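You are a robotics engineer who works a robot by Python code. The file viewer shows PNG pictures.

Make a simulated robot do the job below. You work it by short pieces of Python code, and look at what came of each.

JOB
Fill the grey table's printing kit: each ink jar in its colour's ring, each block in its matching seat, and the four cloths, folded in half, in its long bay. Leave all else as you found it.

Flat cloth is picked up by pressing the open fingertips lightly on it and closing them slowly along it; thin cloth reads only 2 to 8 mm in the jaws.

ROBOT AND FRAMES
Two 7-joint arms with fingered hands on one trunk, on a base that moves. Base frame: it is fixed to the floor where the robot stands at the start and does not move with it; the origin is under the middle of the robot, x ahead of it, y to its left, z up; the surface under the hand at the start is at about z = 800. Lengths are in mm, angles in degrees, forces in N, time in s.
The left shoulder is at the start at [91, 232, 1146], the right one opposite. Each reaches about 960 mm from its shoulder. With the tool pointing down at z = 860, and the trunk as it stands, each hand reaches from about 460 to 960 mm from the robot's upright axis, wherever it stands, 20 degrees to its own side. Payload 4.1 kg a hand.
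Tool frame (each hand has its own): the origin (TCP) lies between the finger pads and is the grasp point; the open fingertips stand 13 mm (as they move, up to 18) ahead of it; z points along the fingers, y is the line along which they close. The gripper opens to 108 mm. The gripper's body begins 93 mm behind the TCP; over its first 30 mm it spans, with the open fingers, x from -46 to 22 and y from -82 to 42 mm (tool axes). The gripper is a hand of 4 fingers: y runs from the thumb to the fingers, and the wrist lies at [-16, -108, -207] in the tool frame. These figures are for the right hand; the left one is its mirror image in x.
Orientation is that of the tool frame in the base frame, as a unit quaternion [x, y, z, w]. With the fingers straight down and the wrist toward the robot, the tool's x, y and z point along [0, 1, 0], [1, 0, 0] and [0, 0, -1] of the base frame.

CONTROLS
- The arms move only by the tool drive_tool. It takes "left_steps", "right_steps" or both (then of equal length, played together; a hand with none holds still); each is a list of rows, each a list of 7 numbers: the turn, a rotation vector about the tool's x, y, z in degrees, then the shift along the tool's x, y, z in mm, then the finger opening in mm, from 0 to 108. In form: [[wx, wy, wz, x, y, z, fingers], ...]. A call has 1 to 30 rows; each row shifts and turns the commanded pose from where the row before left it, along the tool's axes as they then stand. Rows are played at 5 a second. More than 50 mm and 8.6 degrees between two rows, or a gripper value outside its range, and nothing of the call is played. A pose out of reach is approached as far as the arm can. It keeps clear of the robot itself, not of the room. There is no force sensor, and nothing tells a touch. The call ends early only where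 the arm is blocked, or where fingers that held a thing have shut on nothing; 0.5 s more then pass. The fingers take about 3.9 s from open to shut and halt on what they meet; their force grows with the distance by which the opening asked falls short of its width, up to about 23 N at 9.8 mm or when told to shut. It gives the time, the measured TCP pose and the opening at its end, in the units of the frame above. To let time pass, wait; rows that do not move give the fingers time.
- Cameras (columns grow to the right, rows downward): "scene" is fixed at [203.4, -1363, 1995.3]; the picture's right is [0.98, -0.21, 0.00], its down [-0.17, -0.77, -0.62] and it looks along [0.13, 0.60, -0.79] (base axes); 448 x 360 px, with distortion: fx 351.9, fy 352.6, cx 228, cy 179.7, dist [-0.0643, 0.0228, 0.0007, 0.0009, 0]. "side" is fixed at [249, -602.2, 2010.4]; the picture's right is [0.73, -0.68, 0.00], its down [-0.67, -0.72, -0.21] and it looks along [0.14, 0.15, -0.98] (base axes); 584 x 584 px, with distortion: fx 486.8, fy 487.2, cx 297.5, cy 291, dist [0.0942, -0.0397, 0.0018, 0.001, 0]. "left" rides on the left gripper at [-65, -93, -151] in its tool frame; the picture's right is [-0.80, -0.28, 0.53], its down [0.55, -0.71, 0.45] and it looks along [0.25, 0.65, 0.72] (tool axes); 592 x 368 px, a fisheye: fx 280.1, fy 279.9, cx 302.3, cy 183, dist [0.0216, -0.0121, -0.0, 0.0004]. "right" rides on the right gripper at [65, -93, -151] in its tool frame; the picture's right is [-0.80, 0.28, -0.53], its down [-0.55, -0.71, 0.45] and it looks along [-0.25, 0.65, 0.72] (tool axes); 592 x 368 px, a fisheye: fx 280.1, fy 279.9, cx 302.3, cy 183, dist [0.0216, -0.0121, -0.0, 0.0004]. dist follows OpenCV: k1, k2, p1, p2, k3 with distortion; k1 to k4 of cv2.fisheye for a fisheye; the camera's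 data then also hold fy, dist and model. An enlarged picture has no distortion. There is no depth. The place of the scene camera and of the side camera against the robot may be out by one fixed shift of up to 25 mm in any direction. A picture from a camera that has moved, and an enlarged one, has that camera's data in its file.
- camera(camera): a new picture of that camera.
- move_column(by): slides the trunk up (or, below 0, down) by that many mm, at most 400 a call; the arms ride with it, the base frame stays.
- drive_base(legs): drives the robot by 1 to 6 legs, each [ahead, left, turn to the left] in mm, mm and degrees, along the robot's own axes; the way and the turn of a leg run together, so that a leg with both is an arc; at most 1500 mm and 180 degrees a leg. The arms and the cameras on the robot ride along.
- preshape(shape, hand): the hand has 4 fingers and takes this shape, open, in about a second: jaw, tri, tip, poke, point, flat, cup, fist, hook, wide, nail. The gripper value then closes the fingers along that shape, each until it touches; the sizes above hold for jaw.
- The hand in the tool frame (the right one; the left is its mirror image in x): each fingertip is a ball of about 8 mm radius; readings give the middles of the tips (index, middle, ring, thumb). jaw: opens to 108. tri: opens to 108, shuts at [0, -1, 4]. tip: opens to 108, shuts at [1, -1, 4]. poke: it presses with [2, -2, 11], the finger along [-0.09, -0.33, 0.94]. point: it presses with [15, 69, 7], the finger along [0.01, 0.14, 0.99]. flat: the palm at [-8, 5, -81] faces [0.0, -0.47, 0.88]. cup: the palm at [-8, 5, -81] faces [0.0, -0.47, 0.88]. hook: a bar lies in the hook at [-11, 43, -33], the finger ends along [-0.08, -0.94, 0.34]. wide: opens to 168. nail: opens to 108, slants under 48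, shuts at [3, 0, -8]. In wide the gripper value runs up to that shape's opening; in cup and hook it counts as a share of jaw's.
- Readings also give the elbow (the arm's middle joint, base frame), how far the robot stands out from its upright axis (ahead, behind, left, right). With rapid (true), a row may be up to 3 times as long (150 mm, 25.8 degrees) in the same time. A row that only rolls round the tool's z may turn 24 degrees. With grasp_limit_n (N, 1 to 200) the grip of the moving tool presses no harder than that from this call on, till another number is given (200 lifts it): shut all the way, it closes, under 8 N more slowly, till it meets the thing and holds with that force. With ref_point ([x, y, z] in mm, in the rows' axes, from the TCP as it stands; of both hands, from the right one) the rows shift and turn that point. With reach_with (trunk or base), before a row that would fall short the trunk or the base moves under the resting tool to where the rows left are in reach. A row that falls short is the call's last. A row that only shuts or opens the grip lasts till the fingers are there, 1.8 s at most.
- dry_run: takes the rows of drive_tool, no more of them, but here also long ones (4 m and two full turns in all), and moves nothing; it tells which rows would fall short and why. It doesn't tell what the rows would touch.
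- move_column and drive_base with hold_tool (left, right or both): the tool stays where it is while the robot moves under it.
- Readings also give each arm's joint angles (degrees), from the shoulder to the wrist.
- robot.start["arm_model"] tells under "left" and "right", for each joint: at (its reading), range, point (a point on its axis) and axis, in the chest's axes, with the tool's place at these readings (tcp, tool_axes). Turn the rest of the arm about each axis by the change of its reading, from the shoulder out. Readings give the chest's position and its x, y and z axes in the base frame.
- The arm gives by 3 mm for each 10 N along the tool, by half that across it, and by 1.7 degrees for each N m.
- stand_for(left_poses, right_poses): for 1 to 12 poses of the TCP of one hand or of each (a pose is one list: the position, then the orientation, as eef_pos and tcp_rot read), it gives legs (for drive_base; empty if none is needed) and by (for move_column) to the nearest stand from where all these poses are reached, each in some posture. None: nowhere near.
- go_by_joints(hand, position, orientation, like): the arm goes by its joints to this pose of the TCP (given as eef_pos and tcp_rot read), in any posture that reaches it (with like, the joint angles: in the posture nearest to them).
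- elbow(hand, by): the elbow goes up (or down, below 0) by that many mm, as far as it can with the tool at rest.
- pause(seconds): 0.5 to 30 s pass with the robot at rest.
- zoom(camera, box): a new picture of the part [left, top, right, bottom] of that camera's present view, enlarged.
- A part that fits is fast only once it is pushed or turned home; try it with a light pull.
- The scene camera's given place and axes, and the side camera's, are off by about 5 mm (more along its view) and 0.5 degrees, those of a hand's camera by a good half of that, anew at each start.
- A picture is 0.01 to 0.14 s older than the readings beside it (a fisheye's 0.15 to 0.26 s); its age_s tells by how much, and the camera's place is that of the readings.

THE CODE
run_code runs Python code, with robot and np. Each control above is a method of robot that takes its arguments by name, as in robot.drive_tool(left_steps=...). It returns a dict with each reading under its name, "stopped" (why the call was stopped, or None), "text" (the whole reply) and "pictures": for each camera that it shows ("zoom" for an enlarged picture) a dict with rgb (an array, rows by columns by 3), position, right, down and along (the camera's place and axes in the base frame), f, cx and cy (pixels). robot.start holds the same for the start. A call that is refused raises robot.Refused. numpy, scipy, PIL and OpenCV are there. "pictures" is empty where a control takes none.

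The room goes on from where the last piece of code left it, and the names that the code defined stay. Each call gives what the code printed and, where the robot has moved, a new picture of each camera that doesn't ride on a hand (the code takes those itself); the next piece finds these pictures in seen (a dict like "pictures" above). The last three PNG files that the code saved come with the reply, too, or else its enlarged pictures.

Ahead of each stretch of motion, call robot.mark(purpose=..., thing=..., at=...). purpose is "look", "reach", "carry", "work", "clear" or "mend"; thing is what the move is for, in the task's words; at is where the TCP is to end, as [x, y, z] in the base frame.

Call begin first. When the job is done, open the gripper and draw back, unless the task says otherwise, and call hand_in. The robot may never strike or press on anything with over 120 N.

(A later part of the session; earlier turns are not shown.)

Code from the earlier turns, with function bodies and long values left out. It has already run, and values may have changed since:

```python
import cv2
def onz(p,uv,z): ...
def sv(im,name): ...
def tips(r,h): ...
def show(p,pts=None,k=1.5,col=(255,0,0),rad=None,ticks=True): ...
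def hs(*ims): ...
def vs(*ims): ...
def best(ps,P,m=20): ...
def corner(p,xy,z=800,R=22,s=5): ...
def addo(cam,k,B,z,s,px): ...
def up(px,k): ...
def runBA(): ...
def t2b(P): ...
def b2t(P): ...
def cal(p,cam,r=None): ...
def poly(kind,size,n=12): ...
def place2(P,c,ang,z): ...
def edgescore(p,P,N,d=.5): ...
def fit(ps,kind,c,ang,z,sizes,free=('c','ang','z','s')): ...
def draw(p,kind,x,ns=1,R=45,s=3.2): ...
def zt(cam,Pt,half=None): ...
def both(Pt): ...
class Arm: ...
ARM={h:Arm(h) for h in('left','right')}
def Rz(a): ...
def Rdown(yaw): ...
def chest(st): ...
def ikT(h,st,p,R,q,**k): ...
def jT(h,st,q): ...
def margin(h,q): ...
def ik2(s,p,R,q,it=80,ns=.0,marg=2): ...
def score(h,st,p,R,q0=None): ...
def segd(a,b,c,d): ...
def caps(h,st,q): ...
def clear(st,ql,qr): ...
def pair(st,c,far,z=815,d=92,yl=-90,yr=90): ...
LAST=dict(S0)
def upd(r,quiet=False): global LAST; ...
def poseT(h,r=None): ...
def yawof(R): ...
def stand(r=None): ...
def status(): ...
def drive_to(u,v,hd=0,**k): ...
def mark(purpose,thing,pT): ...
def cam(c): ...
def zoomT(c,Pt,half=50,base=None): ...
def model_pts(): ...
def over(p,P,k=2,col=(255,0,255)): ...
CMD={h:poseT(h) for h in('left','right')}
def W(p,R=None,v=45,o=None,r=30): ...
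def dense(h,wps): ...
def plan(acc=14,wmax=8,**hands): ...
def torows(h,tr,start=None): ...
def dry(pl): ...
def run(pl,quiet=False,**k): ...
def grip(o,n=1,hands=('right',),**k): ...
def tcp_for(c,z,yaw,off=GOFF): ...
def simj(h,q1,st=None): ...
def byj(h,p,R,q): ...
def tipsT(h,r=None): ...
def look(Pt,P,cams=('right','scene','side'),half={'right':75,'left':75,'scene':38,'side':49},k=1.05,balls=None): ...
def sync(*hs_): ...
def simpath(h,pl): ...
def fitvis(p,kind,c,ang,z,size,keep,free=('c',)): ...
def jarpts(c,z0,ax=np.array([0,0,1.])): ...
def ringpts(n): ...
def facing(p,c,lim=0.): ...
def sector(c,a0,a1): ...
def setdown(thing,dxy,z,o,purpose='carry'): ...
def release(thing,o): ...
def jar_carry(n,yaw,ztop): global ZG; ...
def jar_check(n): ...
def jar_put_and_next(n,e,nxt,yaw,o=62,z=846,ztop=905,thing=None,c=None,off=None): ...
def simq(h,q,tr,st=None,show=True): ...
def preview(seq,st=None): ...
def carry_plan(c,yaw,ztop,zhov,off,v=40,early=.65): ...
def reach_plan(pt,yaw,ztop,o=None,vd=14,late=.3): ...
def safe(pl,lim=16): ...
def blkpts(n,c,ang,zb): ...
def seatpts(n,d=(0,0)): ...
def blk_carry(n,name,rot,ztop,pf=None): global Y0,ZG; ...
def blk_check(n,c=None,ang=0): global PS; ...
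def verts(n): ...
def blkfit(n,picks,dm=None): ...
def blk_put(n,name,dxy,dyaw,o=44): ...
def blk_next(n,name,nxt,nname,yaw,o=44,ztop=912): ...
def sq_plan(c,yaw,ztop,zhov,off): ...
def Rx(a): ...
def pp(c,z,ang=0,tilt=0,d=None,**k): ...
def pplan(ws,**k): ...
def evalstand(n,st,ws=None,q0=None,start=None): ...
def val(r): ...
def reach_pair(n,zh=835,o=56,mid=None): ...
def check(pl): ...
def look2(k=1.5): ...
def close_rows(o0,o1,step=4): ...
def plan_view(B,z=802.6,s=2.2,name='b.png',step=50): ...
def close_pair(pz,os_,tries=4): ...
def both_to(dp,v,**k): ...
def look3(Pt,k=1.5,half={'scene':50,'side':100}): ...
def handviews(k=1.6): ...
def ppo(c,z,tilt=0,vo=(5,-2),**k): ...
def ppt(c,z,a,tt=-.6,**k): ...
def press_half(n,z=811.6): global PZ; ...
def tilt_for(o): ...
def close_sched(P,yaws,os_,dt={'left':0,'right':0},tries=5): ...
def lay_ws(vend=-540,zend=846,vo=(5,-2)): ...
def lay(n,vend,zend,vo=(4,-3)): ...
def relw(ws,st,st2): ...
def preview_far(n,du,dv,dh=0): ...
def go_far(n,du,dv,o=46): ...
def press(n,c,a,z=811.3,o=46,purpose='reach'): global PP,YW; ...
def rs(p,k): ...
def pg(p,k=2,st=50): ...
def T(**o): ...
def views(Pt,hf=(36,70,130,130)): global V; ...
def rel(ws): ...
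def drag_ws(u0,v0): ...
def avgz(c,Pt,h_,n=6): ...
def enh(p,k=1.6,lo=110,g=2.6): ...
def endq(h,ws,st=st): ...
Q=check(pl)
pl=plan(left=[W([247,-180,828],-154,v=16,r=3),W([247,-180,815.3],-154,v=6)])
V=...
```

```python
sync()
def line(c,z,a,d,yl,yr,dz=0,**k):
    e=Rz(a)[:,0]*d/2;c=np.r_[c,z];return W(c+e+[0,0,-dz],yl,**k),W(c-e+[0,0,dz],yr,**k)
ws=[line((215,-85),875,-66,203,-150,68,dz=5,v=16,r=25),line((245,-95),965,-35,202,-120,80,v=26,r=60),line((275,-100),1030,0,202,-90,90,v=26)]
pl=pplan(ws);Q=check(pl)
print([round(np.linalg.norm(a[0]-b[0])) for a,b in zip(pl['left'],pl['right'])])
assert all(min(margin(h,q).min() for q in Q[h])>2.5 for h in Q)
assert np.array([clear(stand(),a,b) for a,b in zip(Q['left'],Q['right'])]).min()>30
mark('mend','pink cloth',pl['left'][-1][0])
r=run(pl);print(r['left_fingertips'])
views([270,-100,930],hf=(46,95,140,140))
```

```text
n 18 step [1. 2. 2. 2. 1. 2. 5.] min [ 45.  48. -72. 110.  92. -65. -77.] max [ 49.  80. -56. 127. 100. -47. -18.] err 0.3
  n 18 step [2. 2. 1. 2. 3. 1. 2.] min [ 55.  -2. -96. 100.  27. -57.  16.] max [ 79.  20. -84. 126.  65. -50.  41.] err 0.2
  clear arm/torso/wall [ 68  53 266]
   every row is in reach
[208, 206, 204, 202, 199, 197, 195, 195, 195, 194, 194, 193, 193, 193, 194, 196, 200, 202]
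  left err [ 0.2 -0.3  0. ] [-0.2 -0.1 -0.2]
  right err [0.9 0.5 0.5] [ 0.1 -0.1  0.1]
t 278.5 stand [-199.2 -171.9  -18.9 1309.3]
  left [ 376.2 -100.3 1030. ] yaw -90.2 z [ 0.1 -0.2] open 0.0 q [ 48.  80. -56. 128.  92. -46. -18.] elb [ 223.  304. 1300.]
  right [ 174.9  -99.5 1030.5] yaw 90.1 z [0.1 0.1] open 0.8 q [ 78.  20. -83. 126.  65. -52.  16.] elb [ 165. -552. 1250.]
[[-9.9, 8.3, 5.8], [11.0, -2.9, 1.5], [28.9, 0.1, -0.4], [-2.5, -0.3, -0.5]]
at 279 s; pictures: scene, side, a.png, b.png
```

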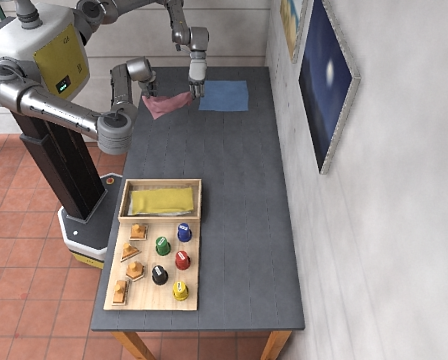

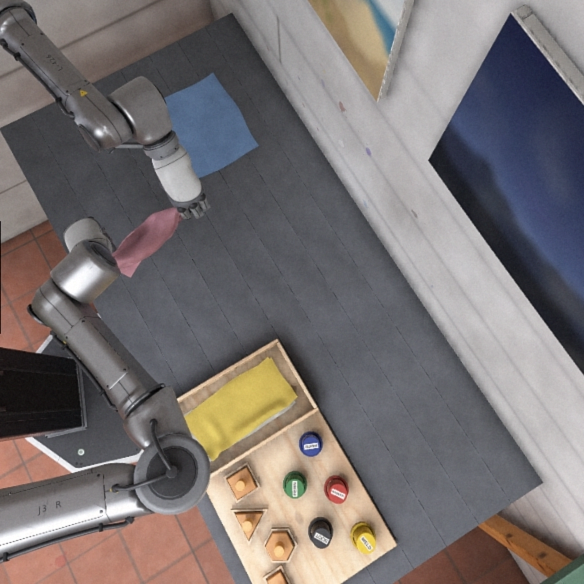

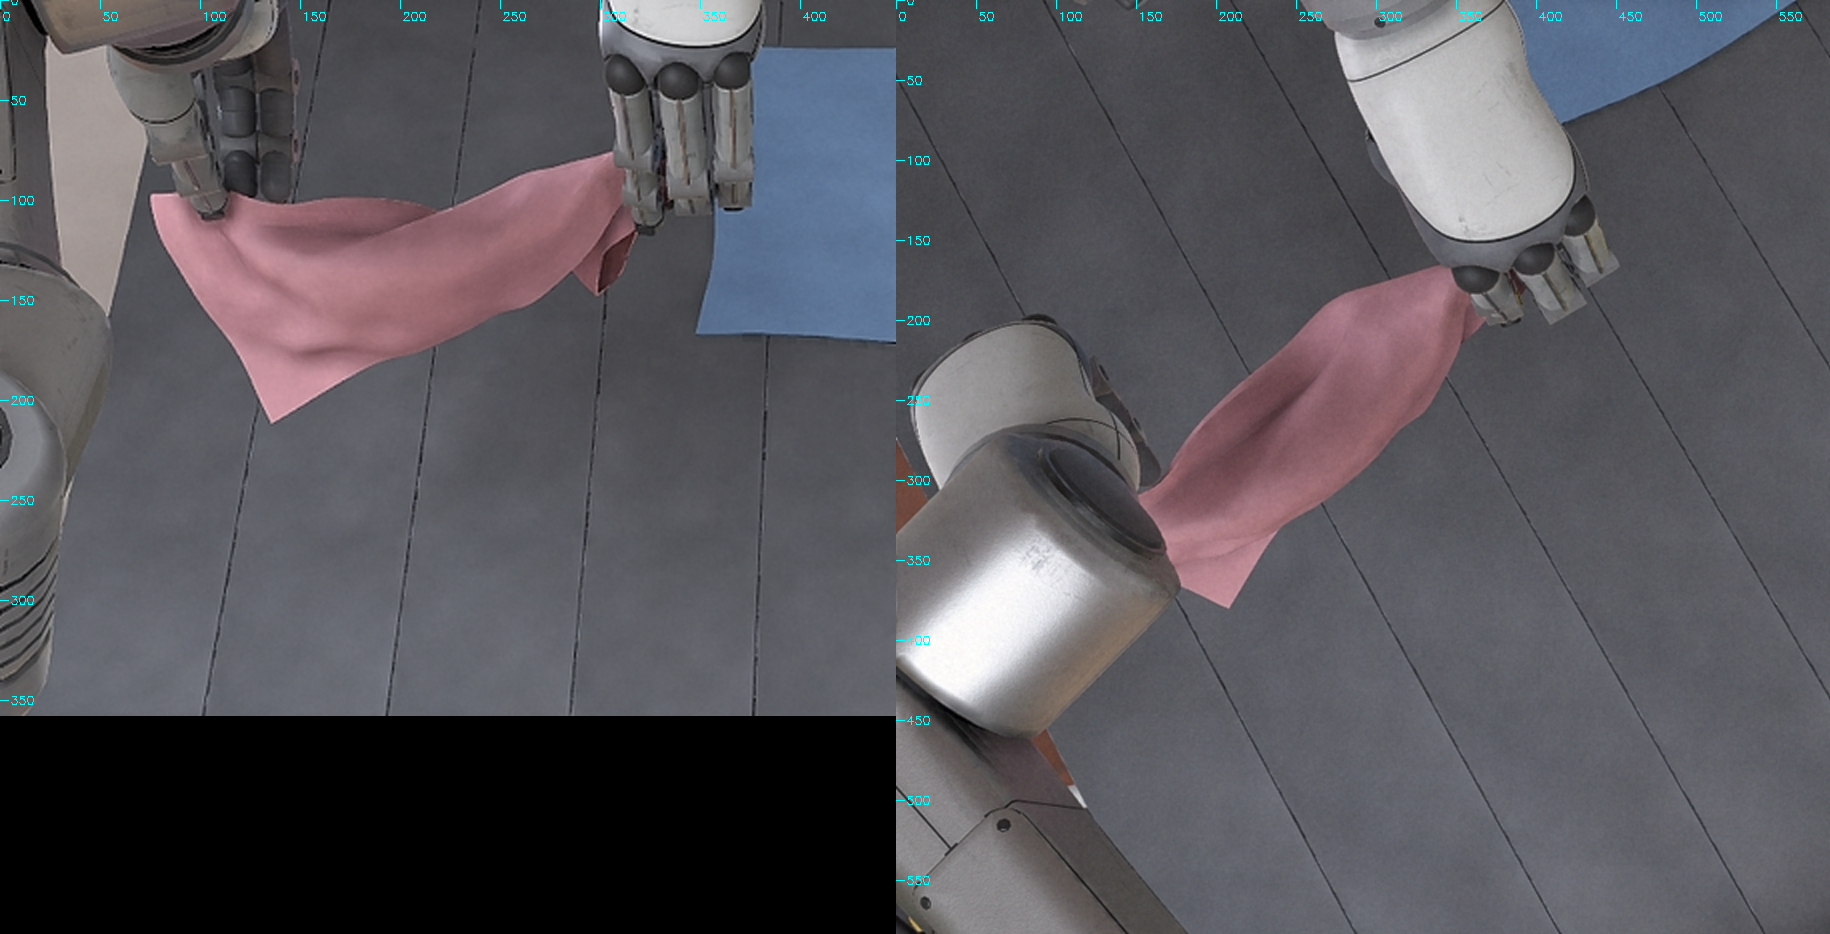

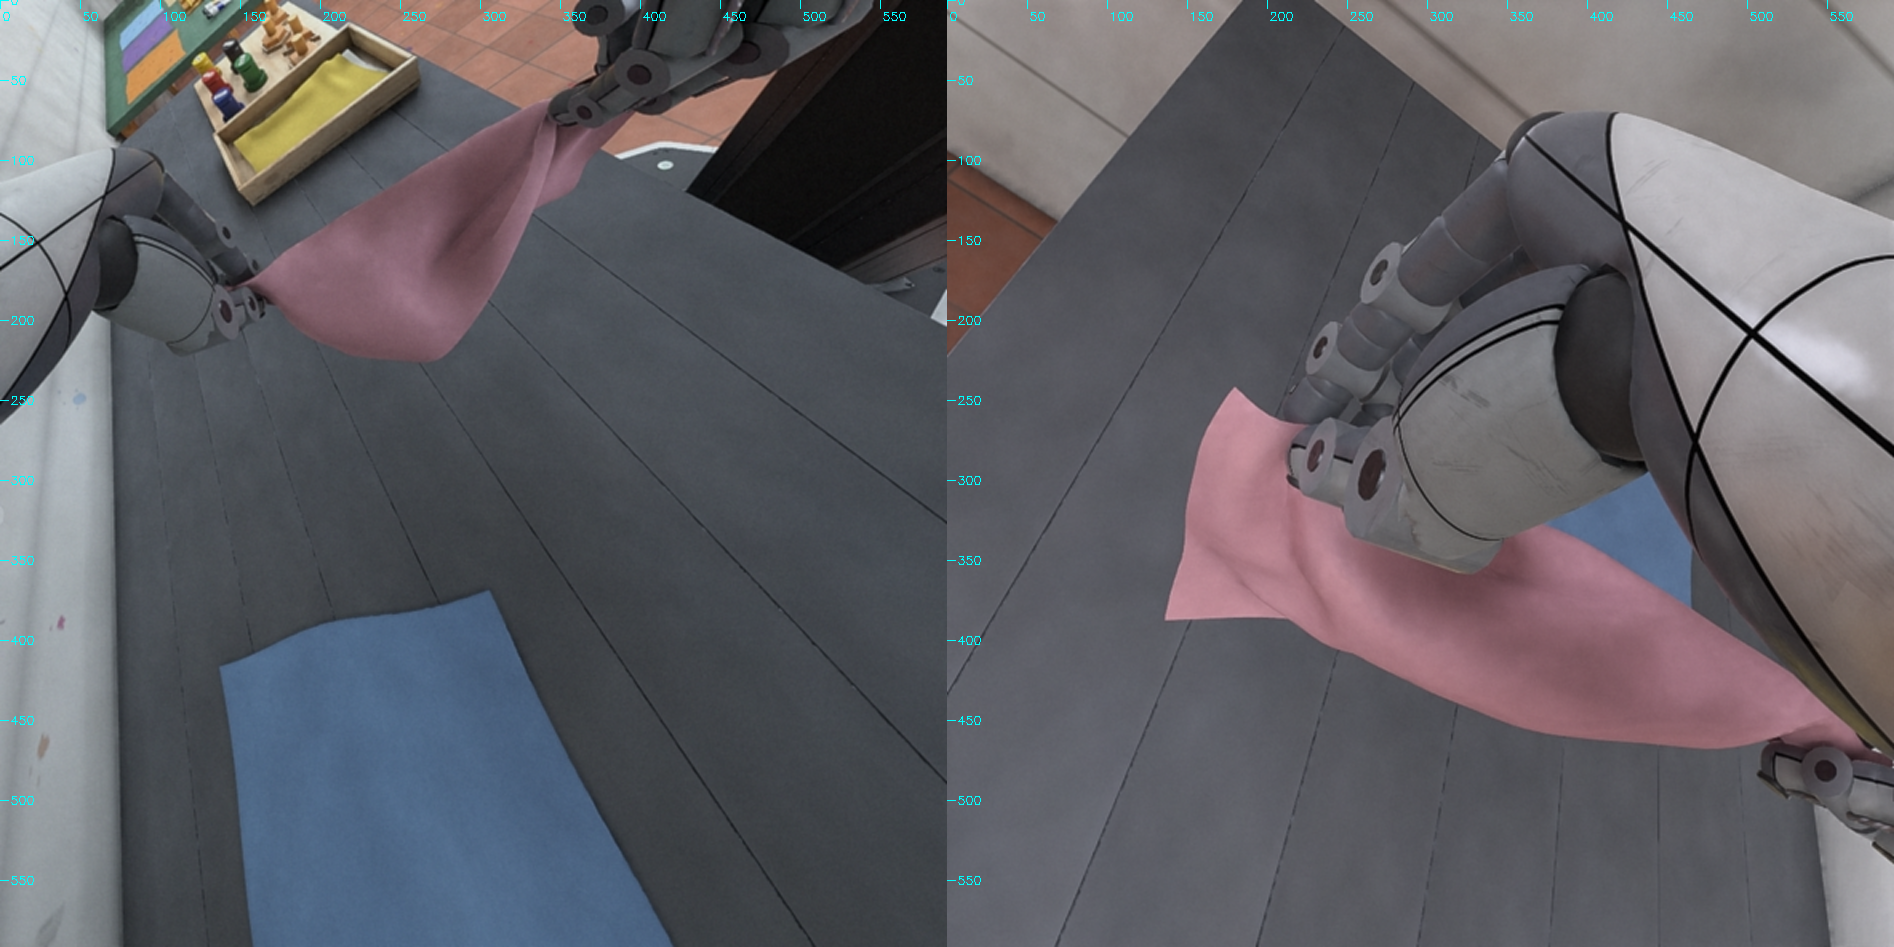

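```python
p1=avgz('scene',[350,-100,1005],14);p2=avgz('right',[355,-100,1010],40);p3=avgz('left',[355,-100,1020],50);p4=avgz('side',[355,-100,1015],28)
sv(hs(pg(p1,2.1),pg(p2,1.6)),'a.png');sv(hs(pg(p3,1.6),pg(p4,1.6)),'b.png')
print(T(scene=(135,211),side=(208,379),right=(137,387)))
```

```text
(array([ 186.5, -125. ,  914.9]), array([0.5, 0.9, 1.2]))
at 279 s; pictures: a.png, b.png
```

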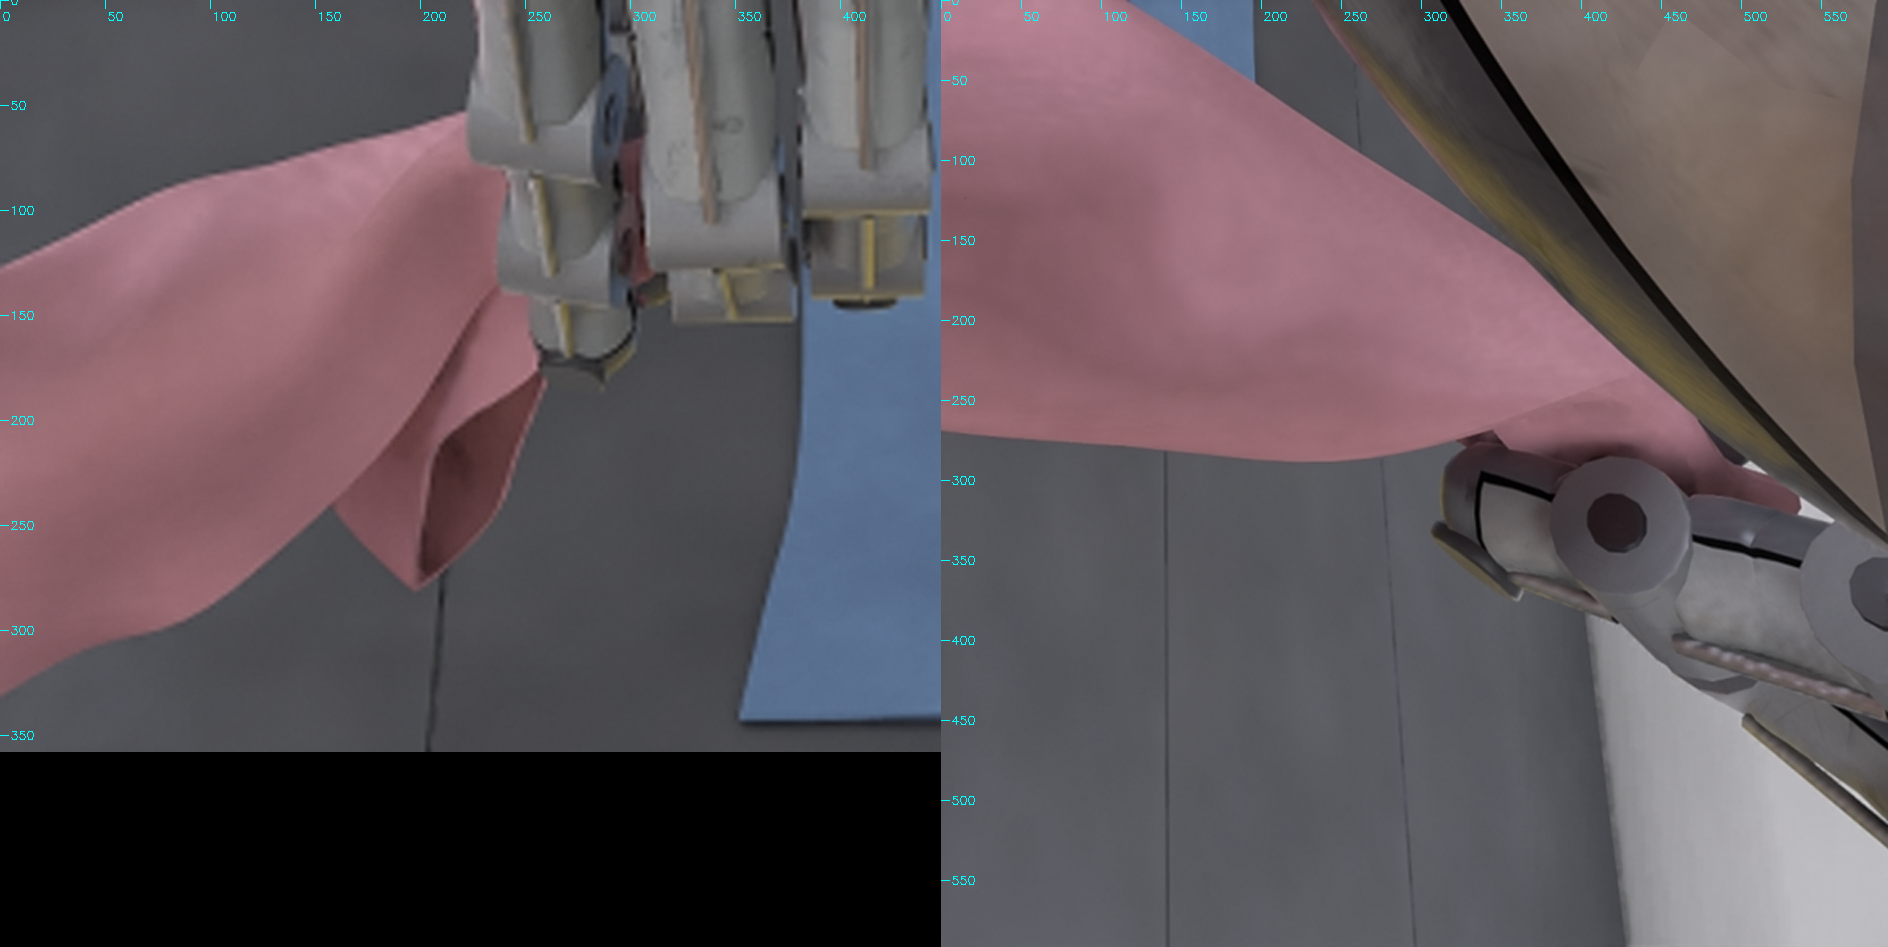

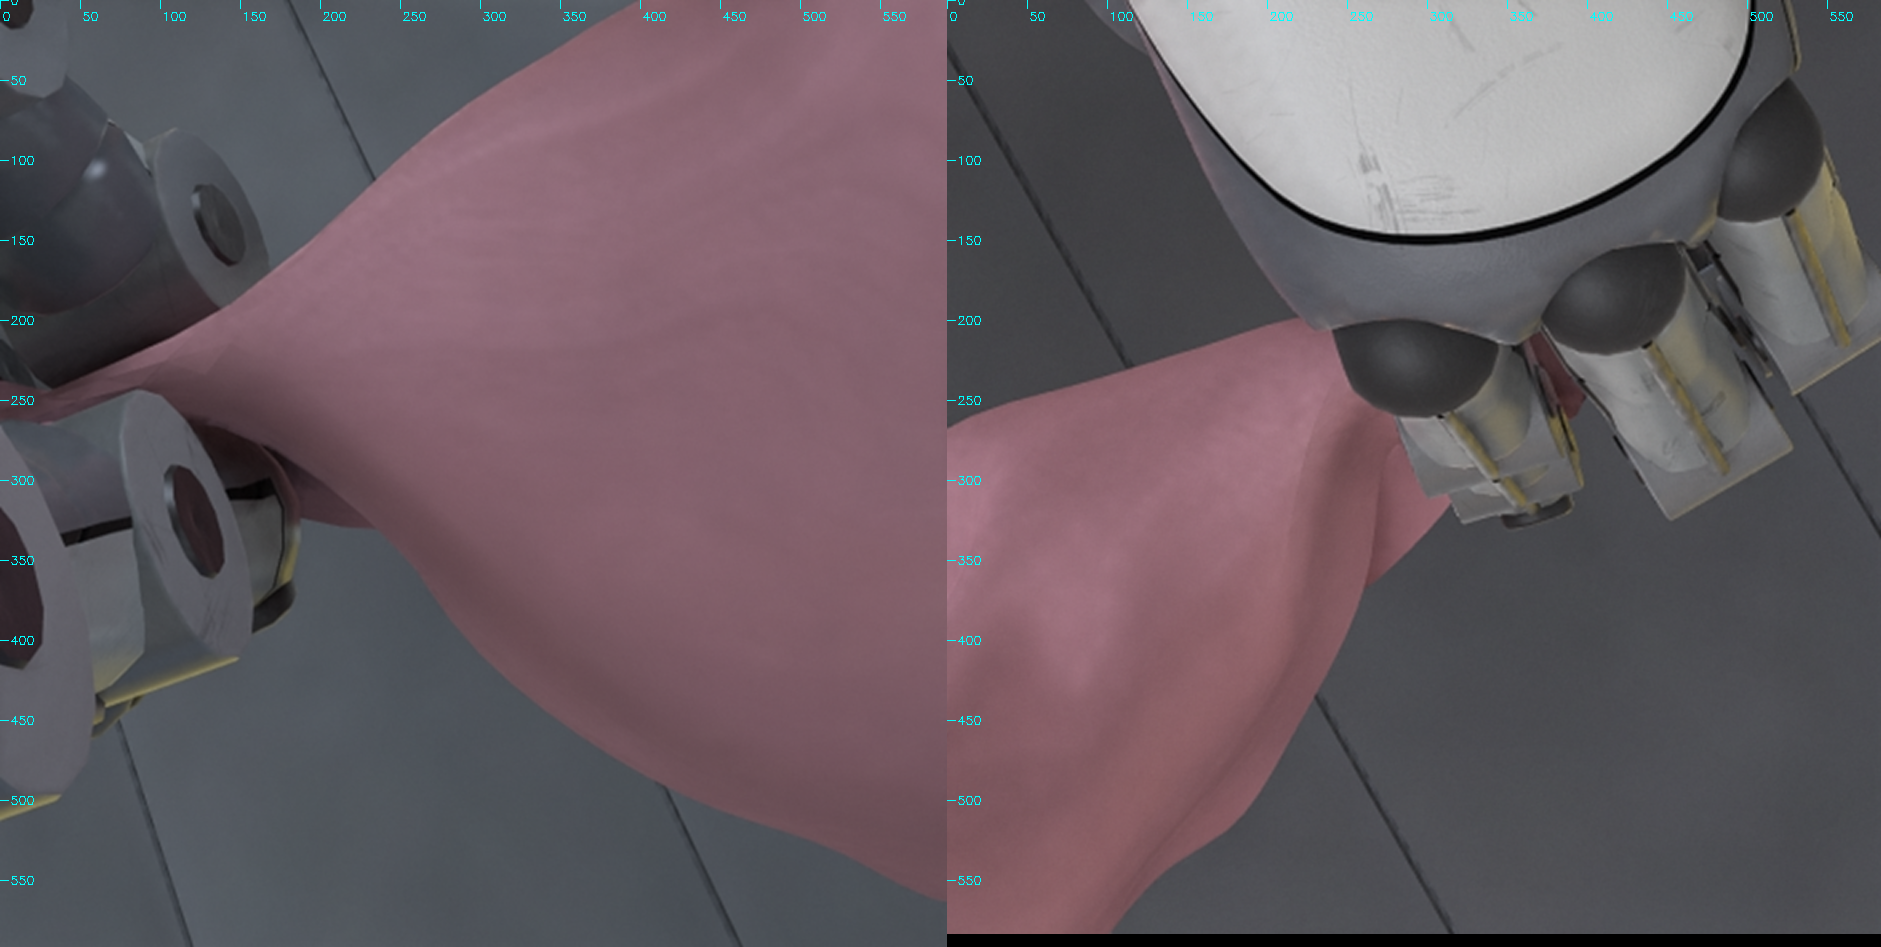

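```python
import time
p1=avgz('left',[200,-95,960],50);p2=avgz('scene',[230,-105,965],24);p3=avgz('side',[230,-100,970],45);p4=avgz('right',[185,-115,950],55)
sv(hs(enh(p1,1.6,70,2.6),enh(p2,2.1,110,2.2)),'a.png');sv(hs(enh(p3,1.6,100,2.4),enh(p4,1.6,120,2.6)),'b.png')
print('kink',T(left=(272,225),side=(275,186)),T(left=(272,225),scene=(265,87)))
```

```text
kink (array([305.9, -45.2, 976.4]), array([2.5, 2.5])) (array([308.4, -41.9, 992.3]), array([0.3, 0.3]))
at 279 s; pictures: a.png, b.png
```

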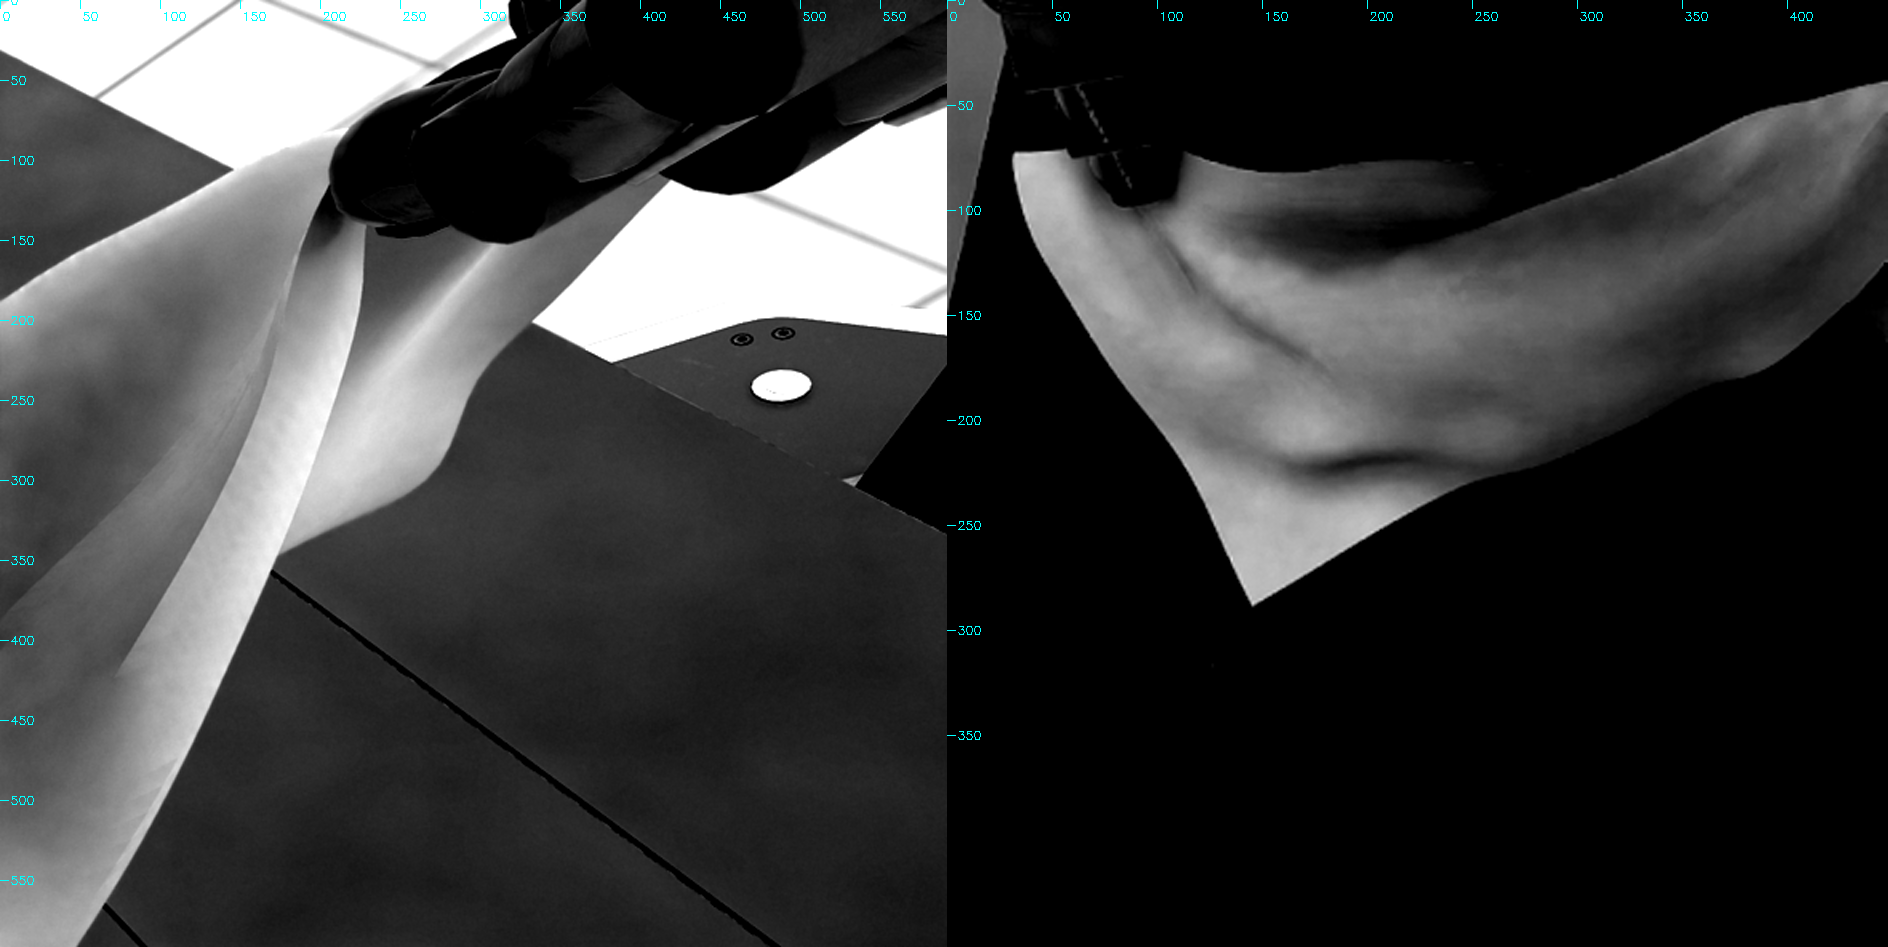

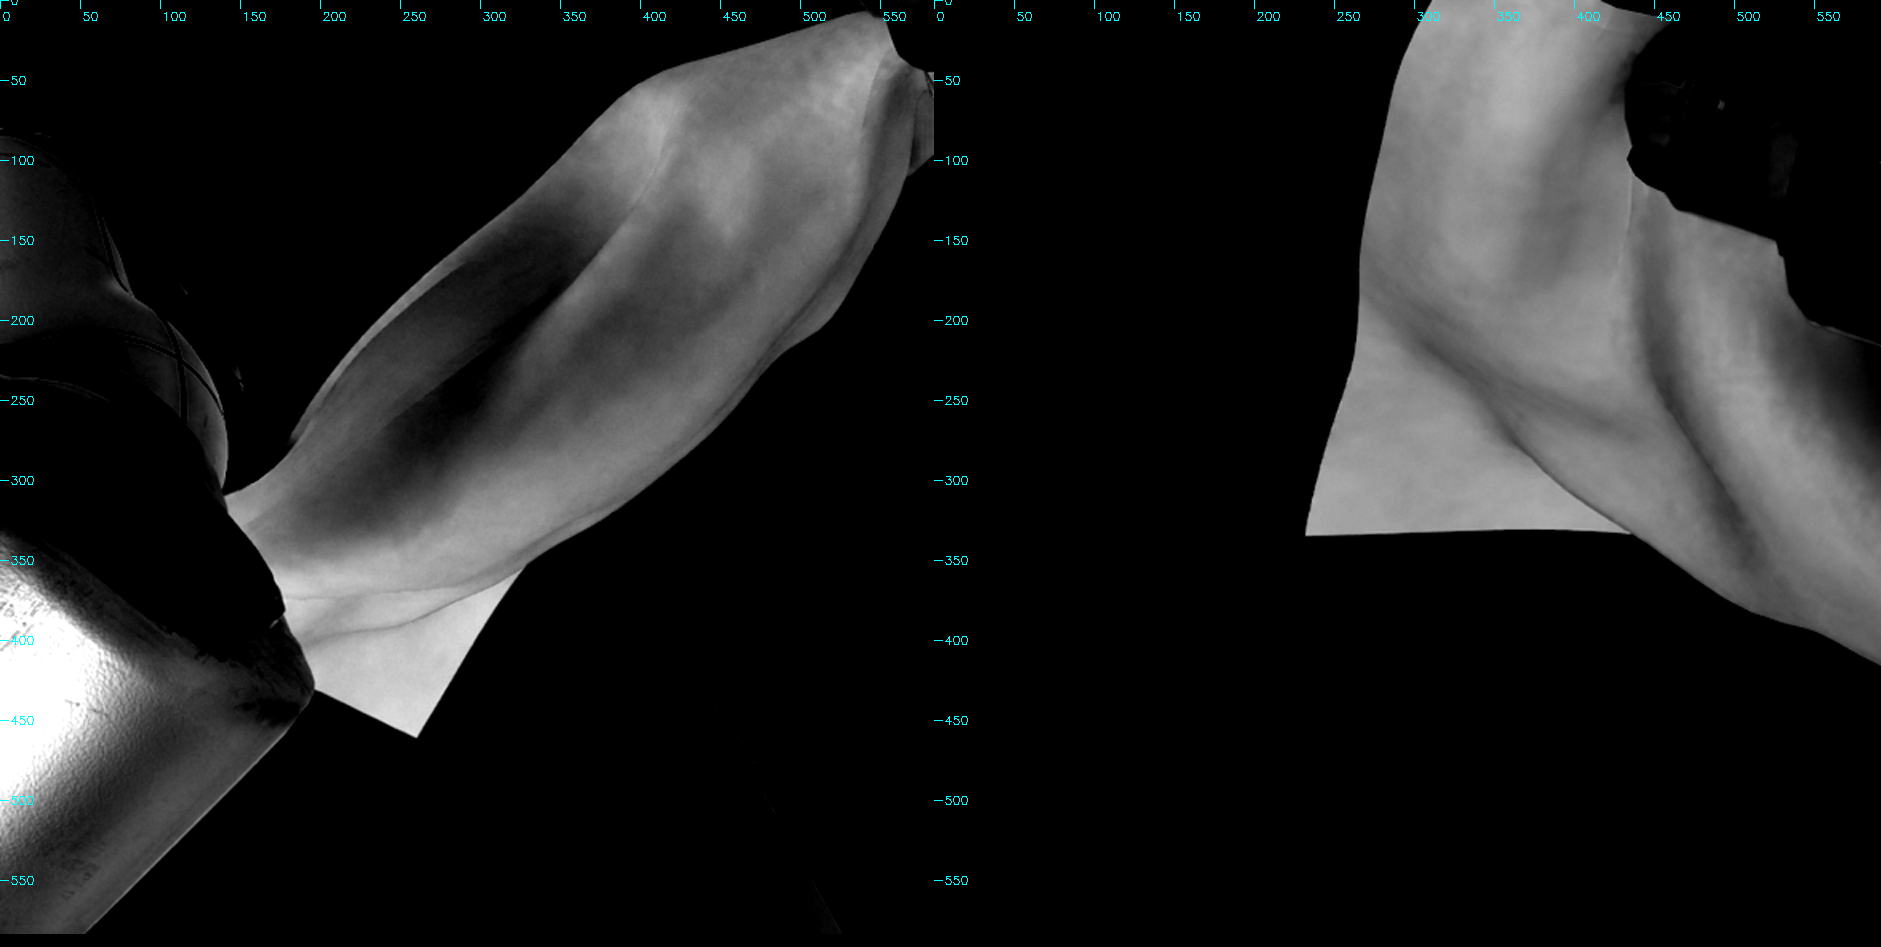

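```python
print([np.degrees(ARM[h].lim).round().tolist() for h in('left','right')])
sync()
pl=plan(left=[W([405,-130,1140],-90,v=24)],right=[W([232,-130,1050],90,v=24)])
Q=check(pl)
assert all(min(margin(h,q).min() for q in Q[h])>2.5 for h in Q)
assert np.array([clear(stand(),a,b) for a,b in zip(Q['left'],Q['right'])]).min()>30
mark('mend','pink cloth',pl['left'][-1][0])
r=run(pl,quiet=True);r=grip(36,hands=('right',),quiet=True);robot.pause(seconds=1.5)
views([370,-130,1000],hf=(50,100,150,150))
```

```text
[[[-66.0, 170.0], [-23.0, 147.0], [-147.0, 147.0], [2.0, 144.0], [-164.0, 164.0], [-115.0, 115.0], [-172.0, 172.0]], [[-66.0, 170.0], [-23.0, 147.0], [-147.0, 147.0], [2.0, 144.0], [-164.0, 164.0], [-115.0, 115.0], [-172.0, 172.0]]]
  n 7 step [2. 0. 1. 1. 2. 2. 0.] min [ 48.  78. -56. 123.  92. -58. -18.] max [ 61.  80. -51. 128. 104. -46. -16.] err 0.1
  n 7 step [1. 1. 1. 1. 2. 1. 2.] min [ 78.  20. -83. 119.  65. -52.   3.] max [ 81.  24. -80. 126.  79. -49.  16.] err 0.3
  clear arm/torso/wall [ 90 107 265]
   every row is in reach
at 284 s; pictures: scene, side, a.png, b.png
```

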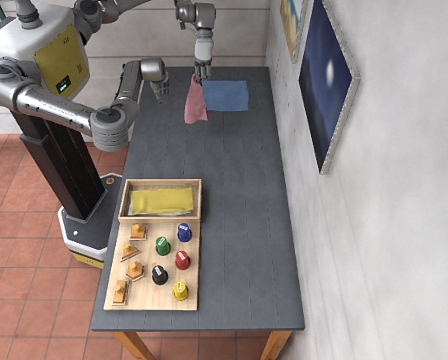

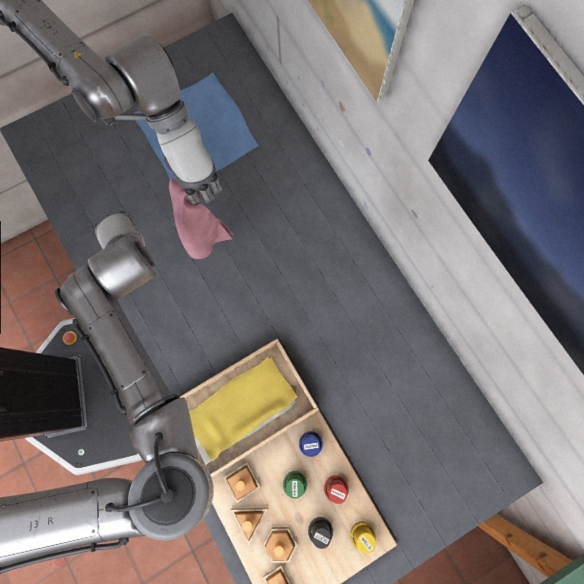

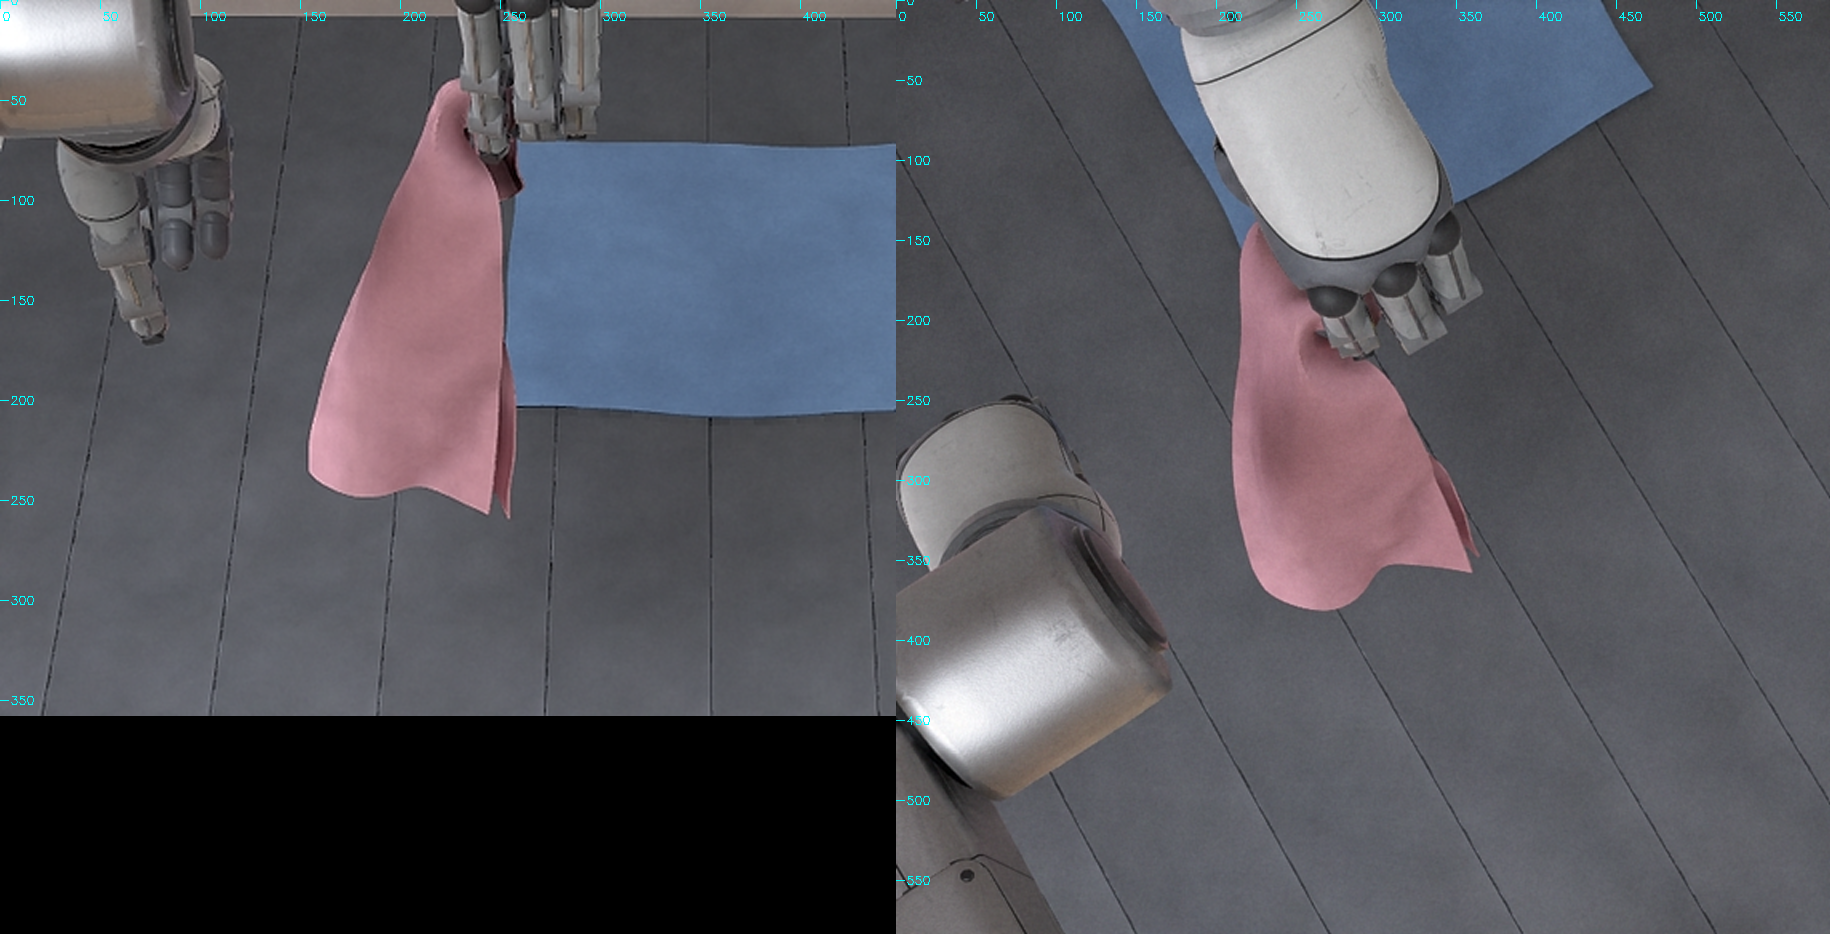

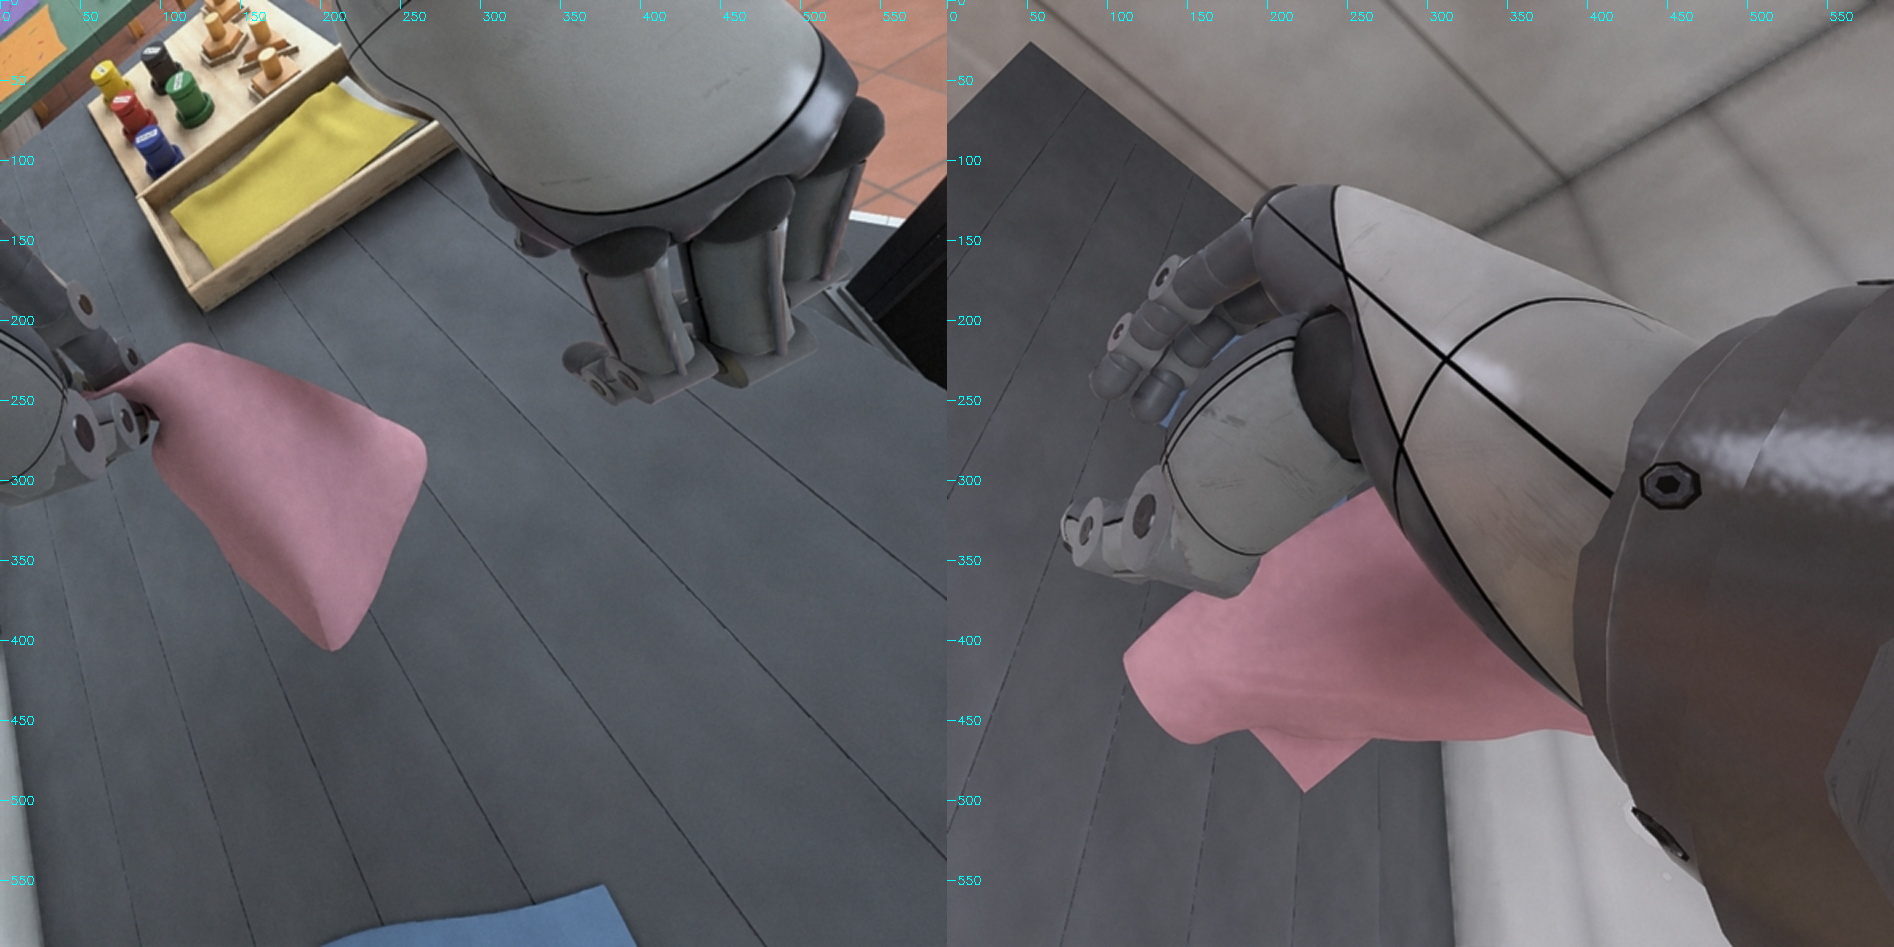

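```python
V={'scene':zoomT('scene',[385,-140,930],22),'side':zoomT('side',[385,-140,930],42),'right':zoomT('right',[390,-140,930],50)}
sv(hs(pg(V['scene'],1.35),pg(V['side'],1.1),pg(V['right'],1.1)),'a.png')
print(LAST['left_fingertips'],LAST['left_opening'])
```

```text
[[-9.9, 8.3, 5.8], [11.0, -2.9, 1.5], [28.9, 0.1, -0.4], [-2.5, -0.3, -0.5]] 0.0
at 287 s; pictures: a.png
```

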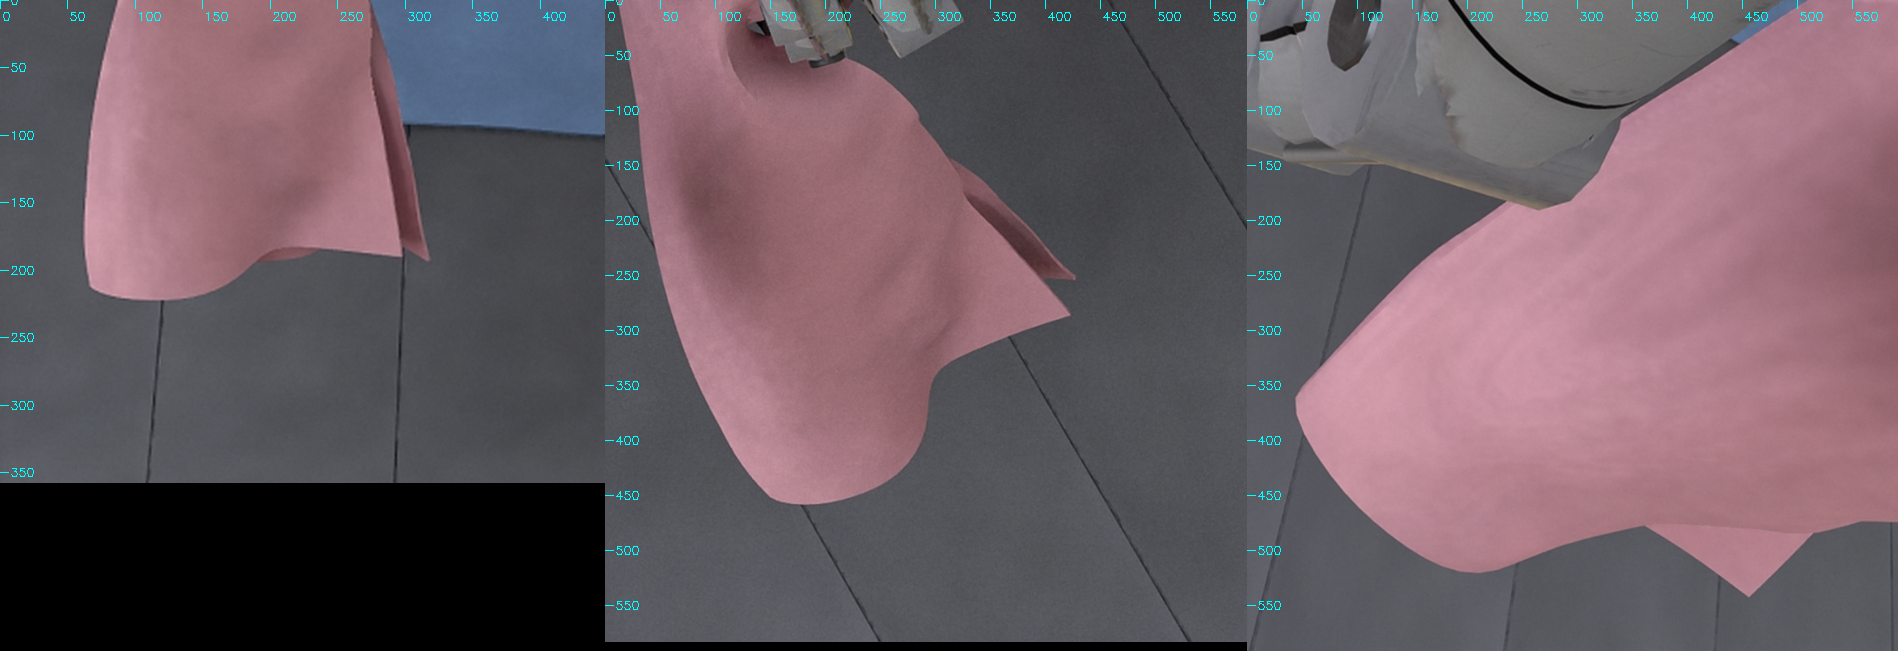

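```python
def mask(p):
    x=np.asarray(p['rgb'],float);return (x[...,0]-x[...,1]>22)&(x[...,2]>x[...,1]-2)
def still(c='scene',Pt=(385,-140,930),h_=22,n=8):
    for i in range(n):
        a=mask(zoomT(c,Pt,h_));time.sleep(.35);b=mask(zoomT(c,Pt,h_));d=cv2.erode((a^b).astype(np.uint8),np.ones((2,2))).sum()
        if d<40: break
    print('motion px',d,'tries',i+1)
still()
V={'scene':zoomT('scene',[385,-140,930],22),'side':zoomT('side',[385,-140,930],42),'right':zoomT('right',[390,-140,930],50)}
sv(hs(pg(V['scene'],1.35),pg(V['side'],1.1),pg(V['right'],1.1)),'a.png')
```

```text
motion px 4232 tries 8
at 293 s; pictures: a.png
```

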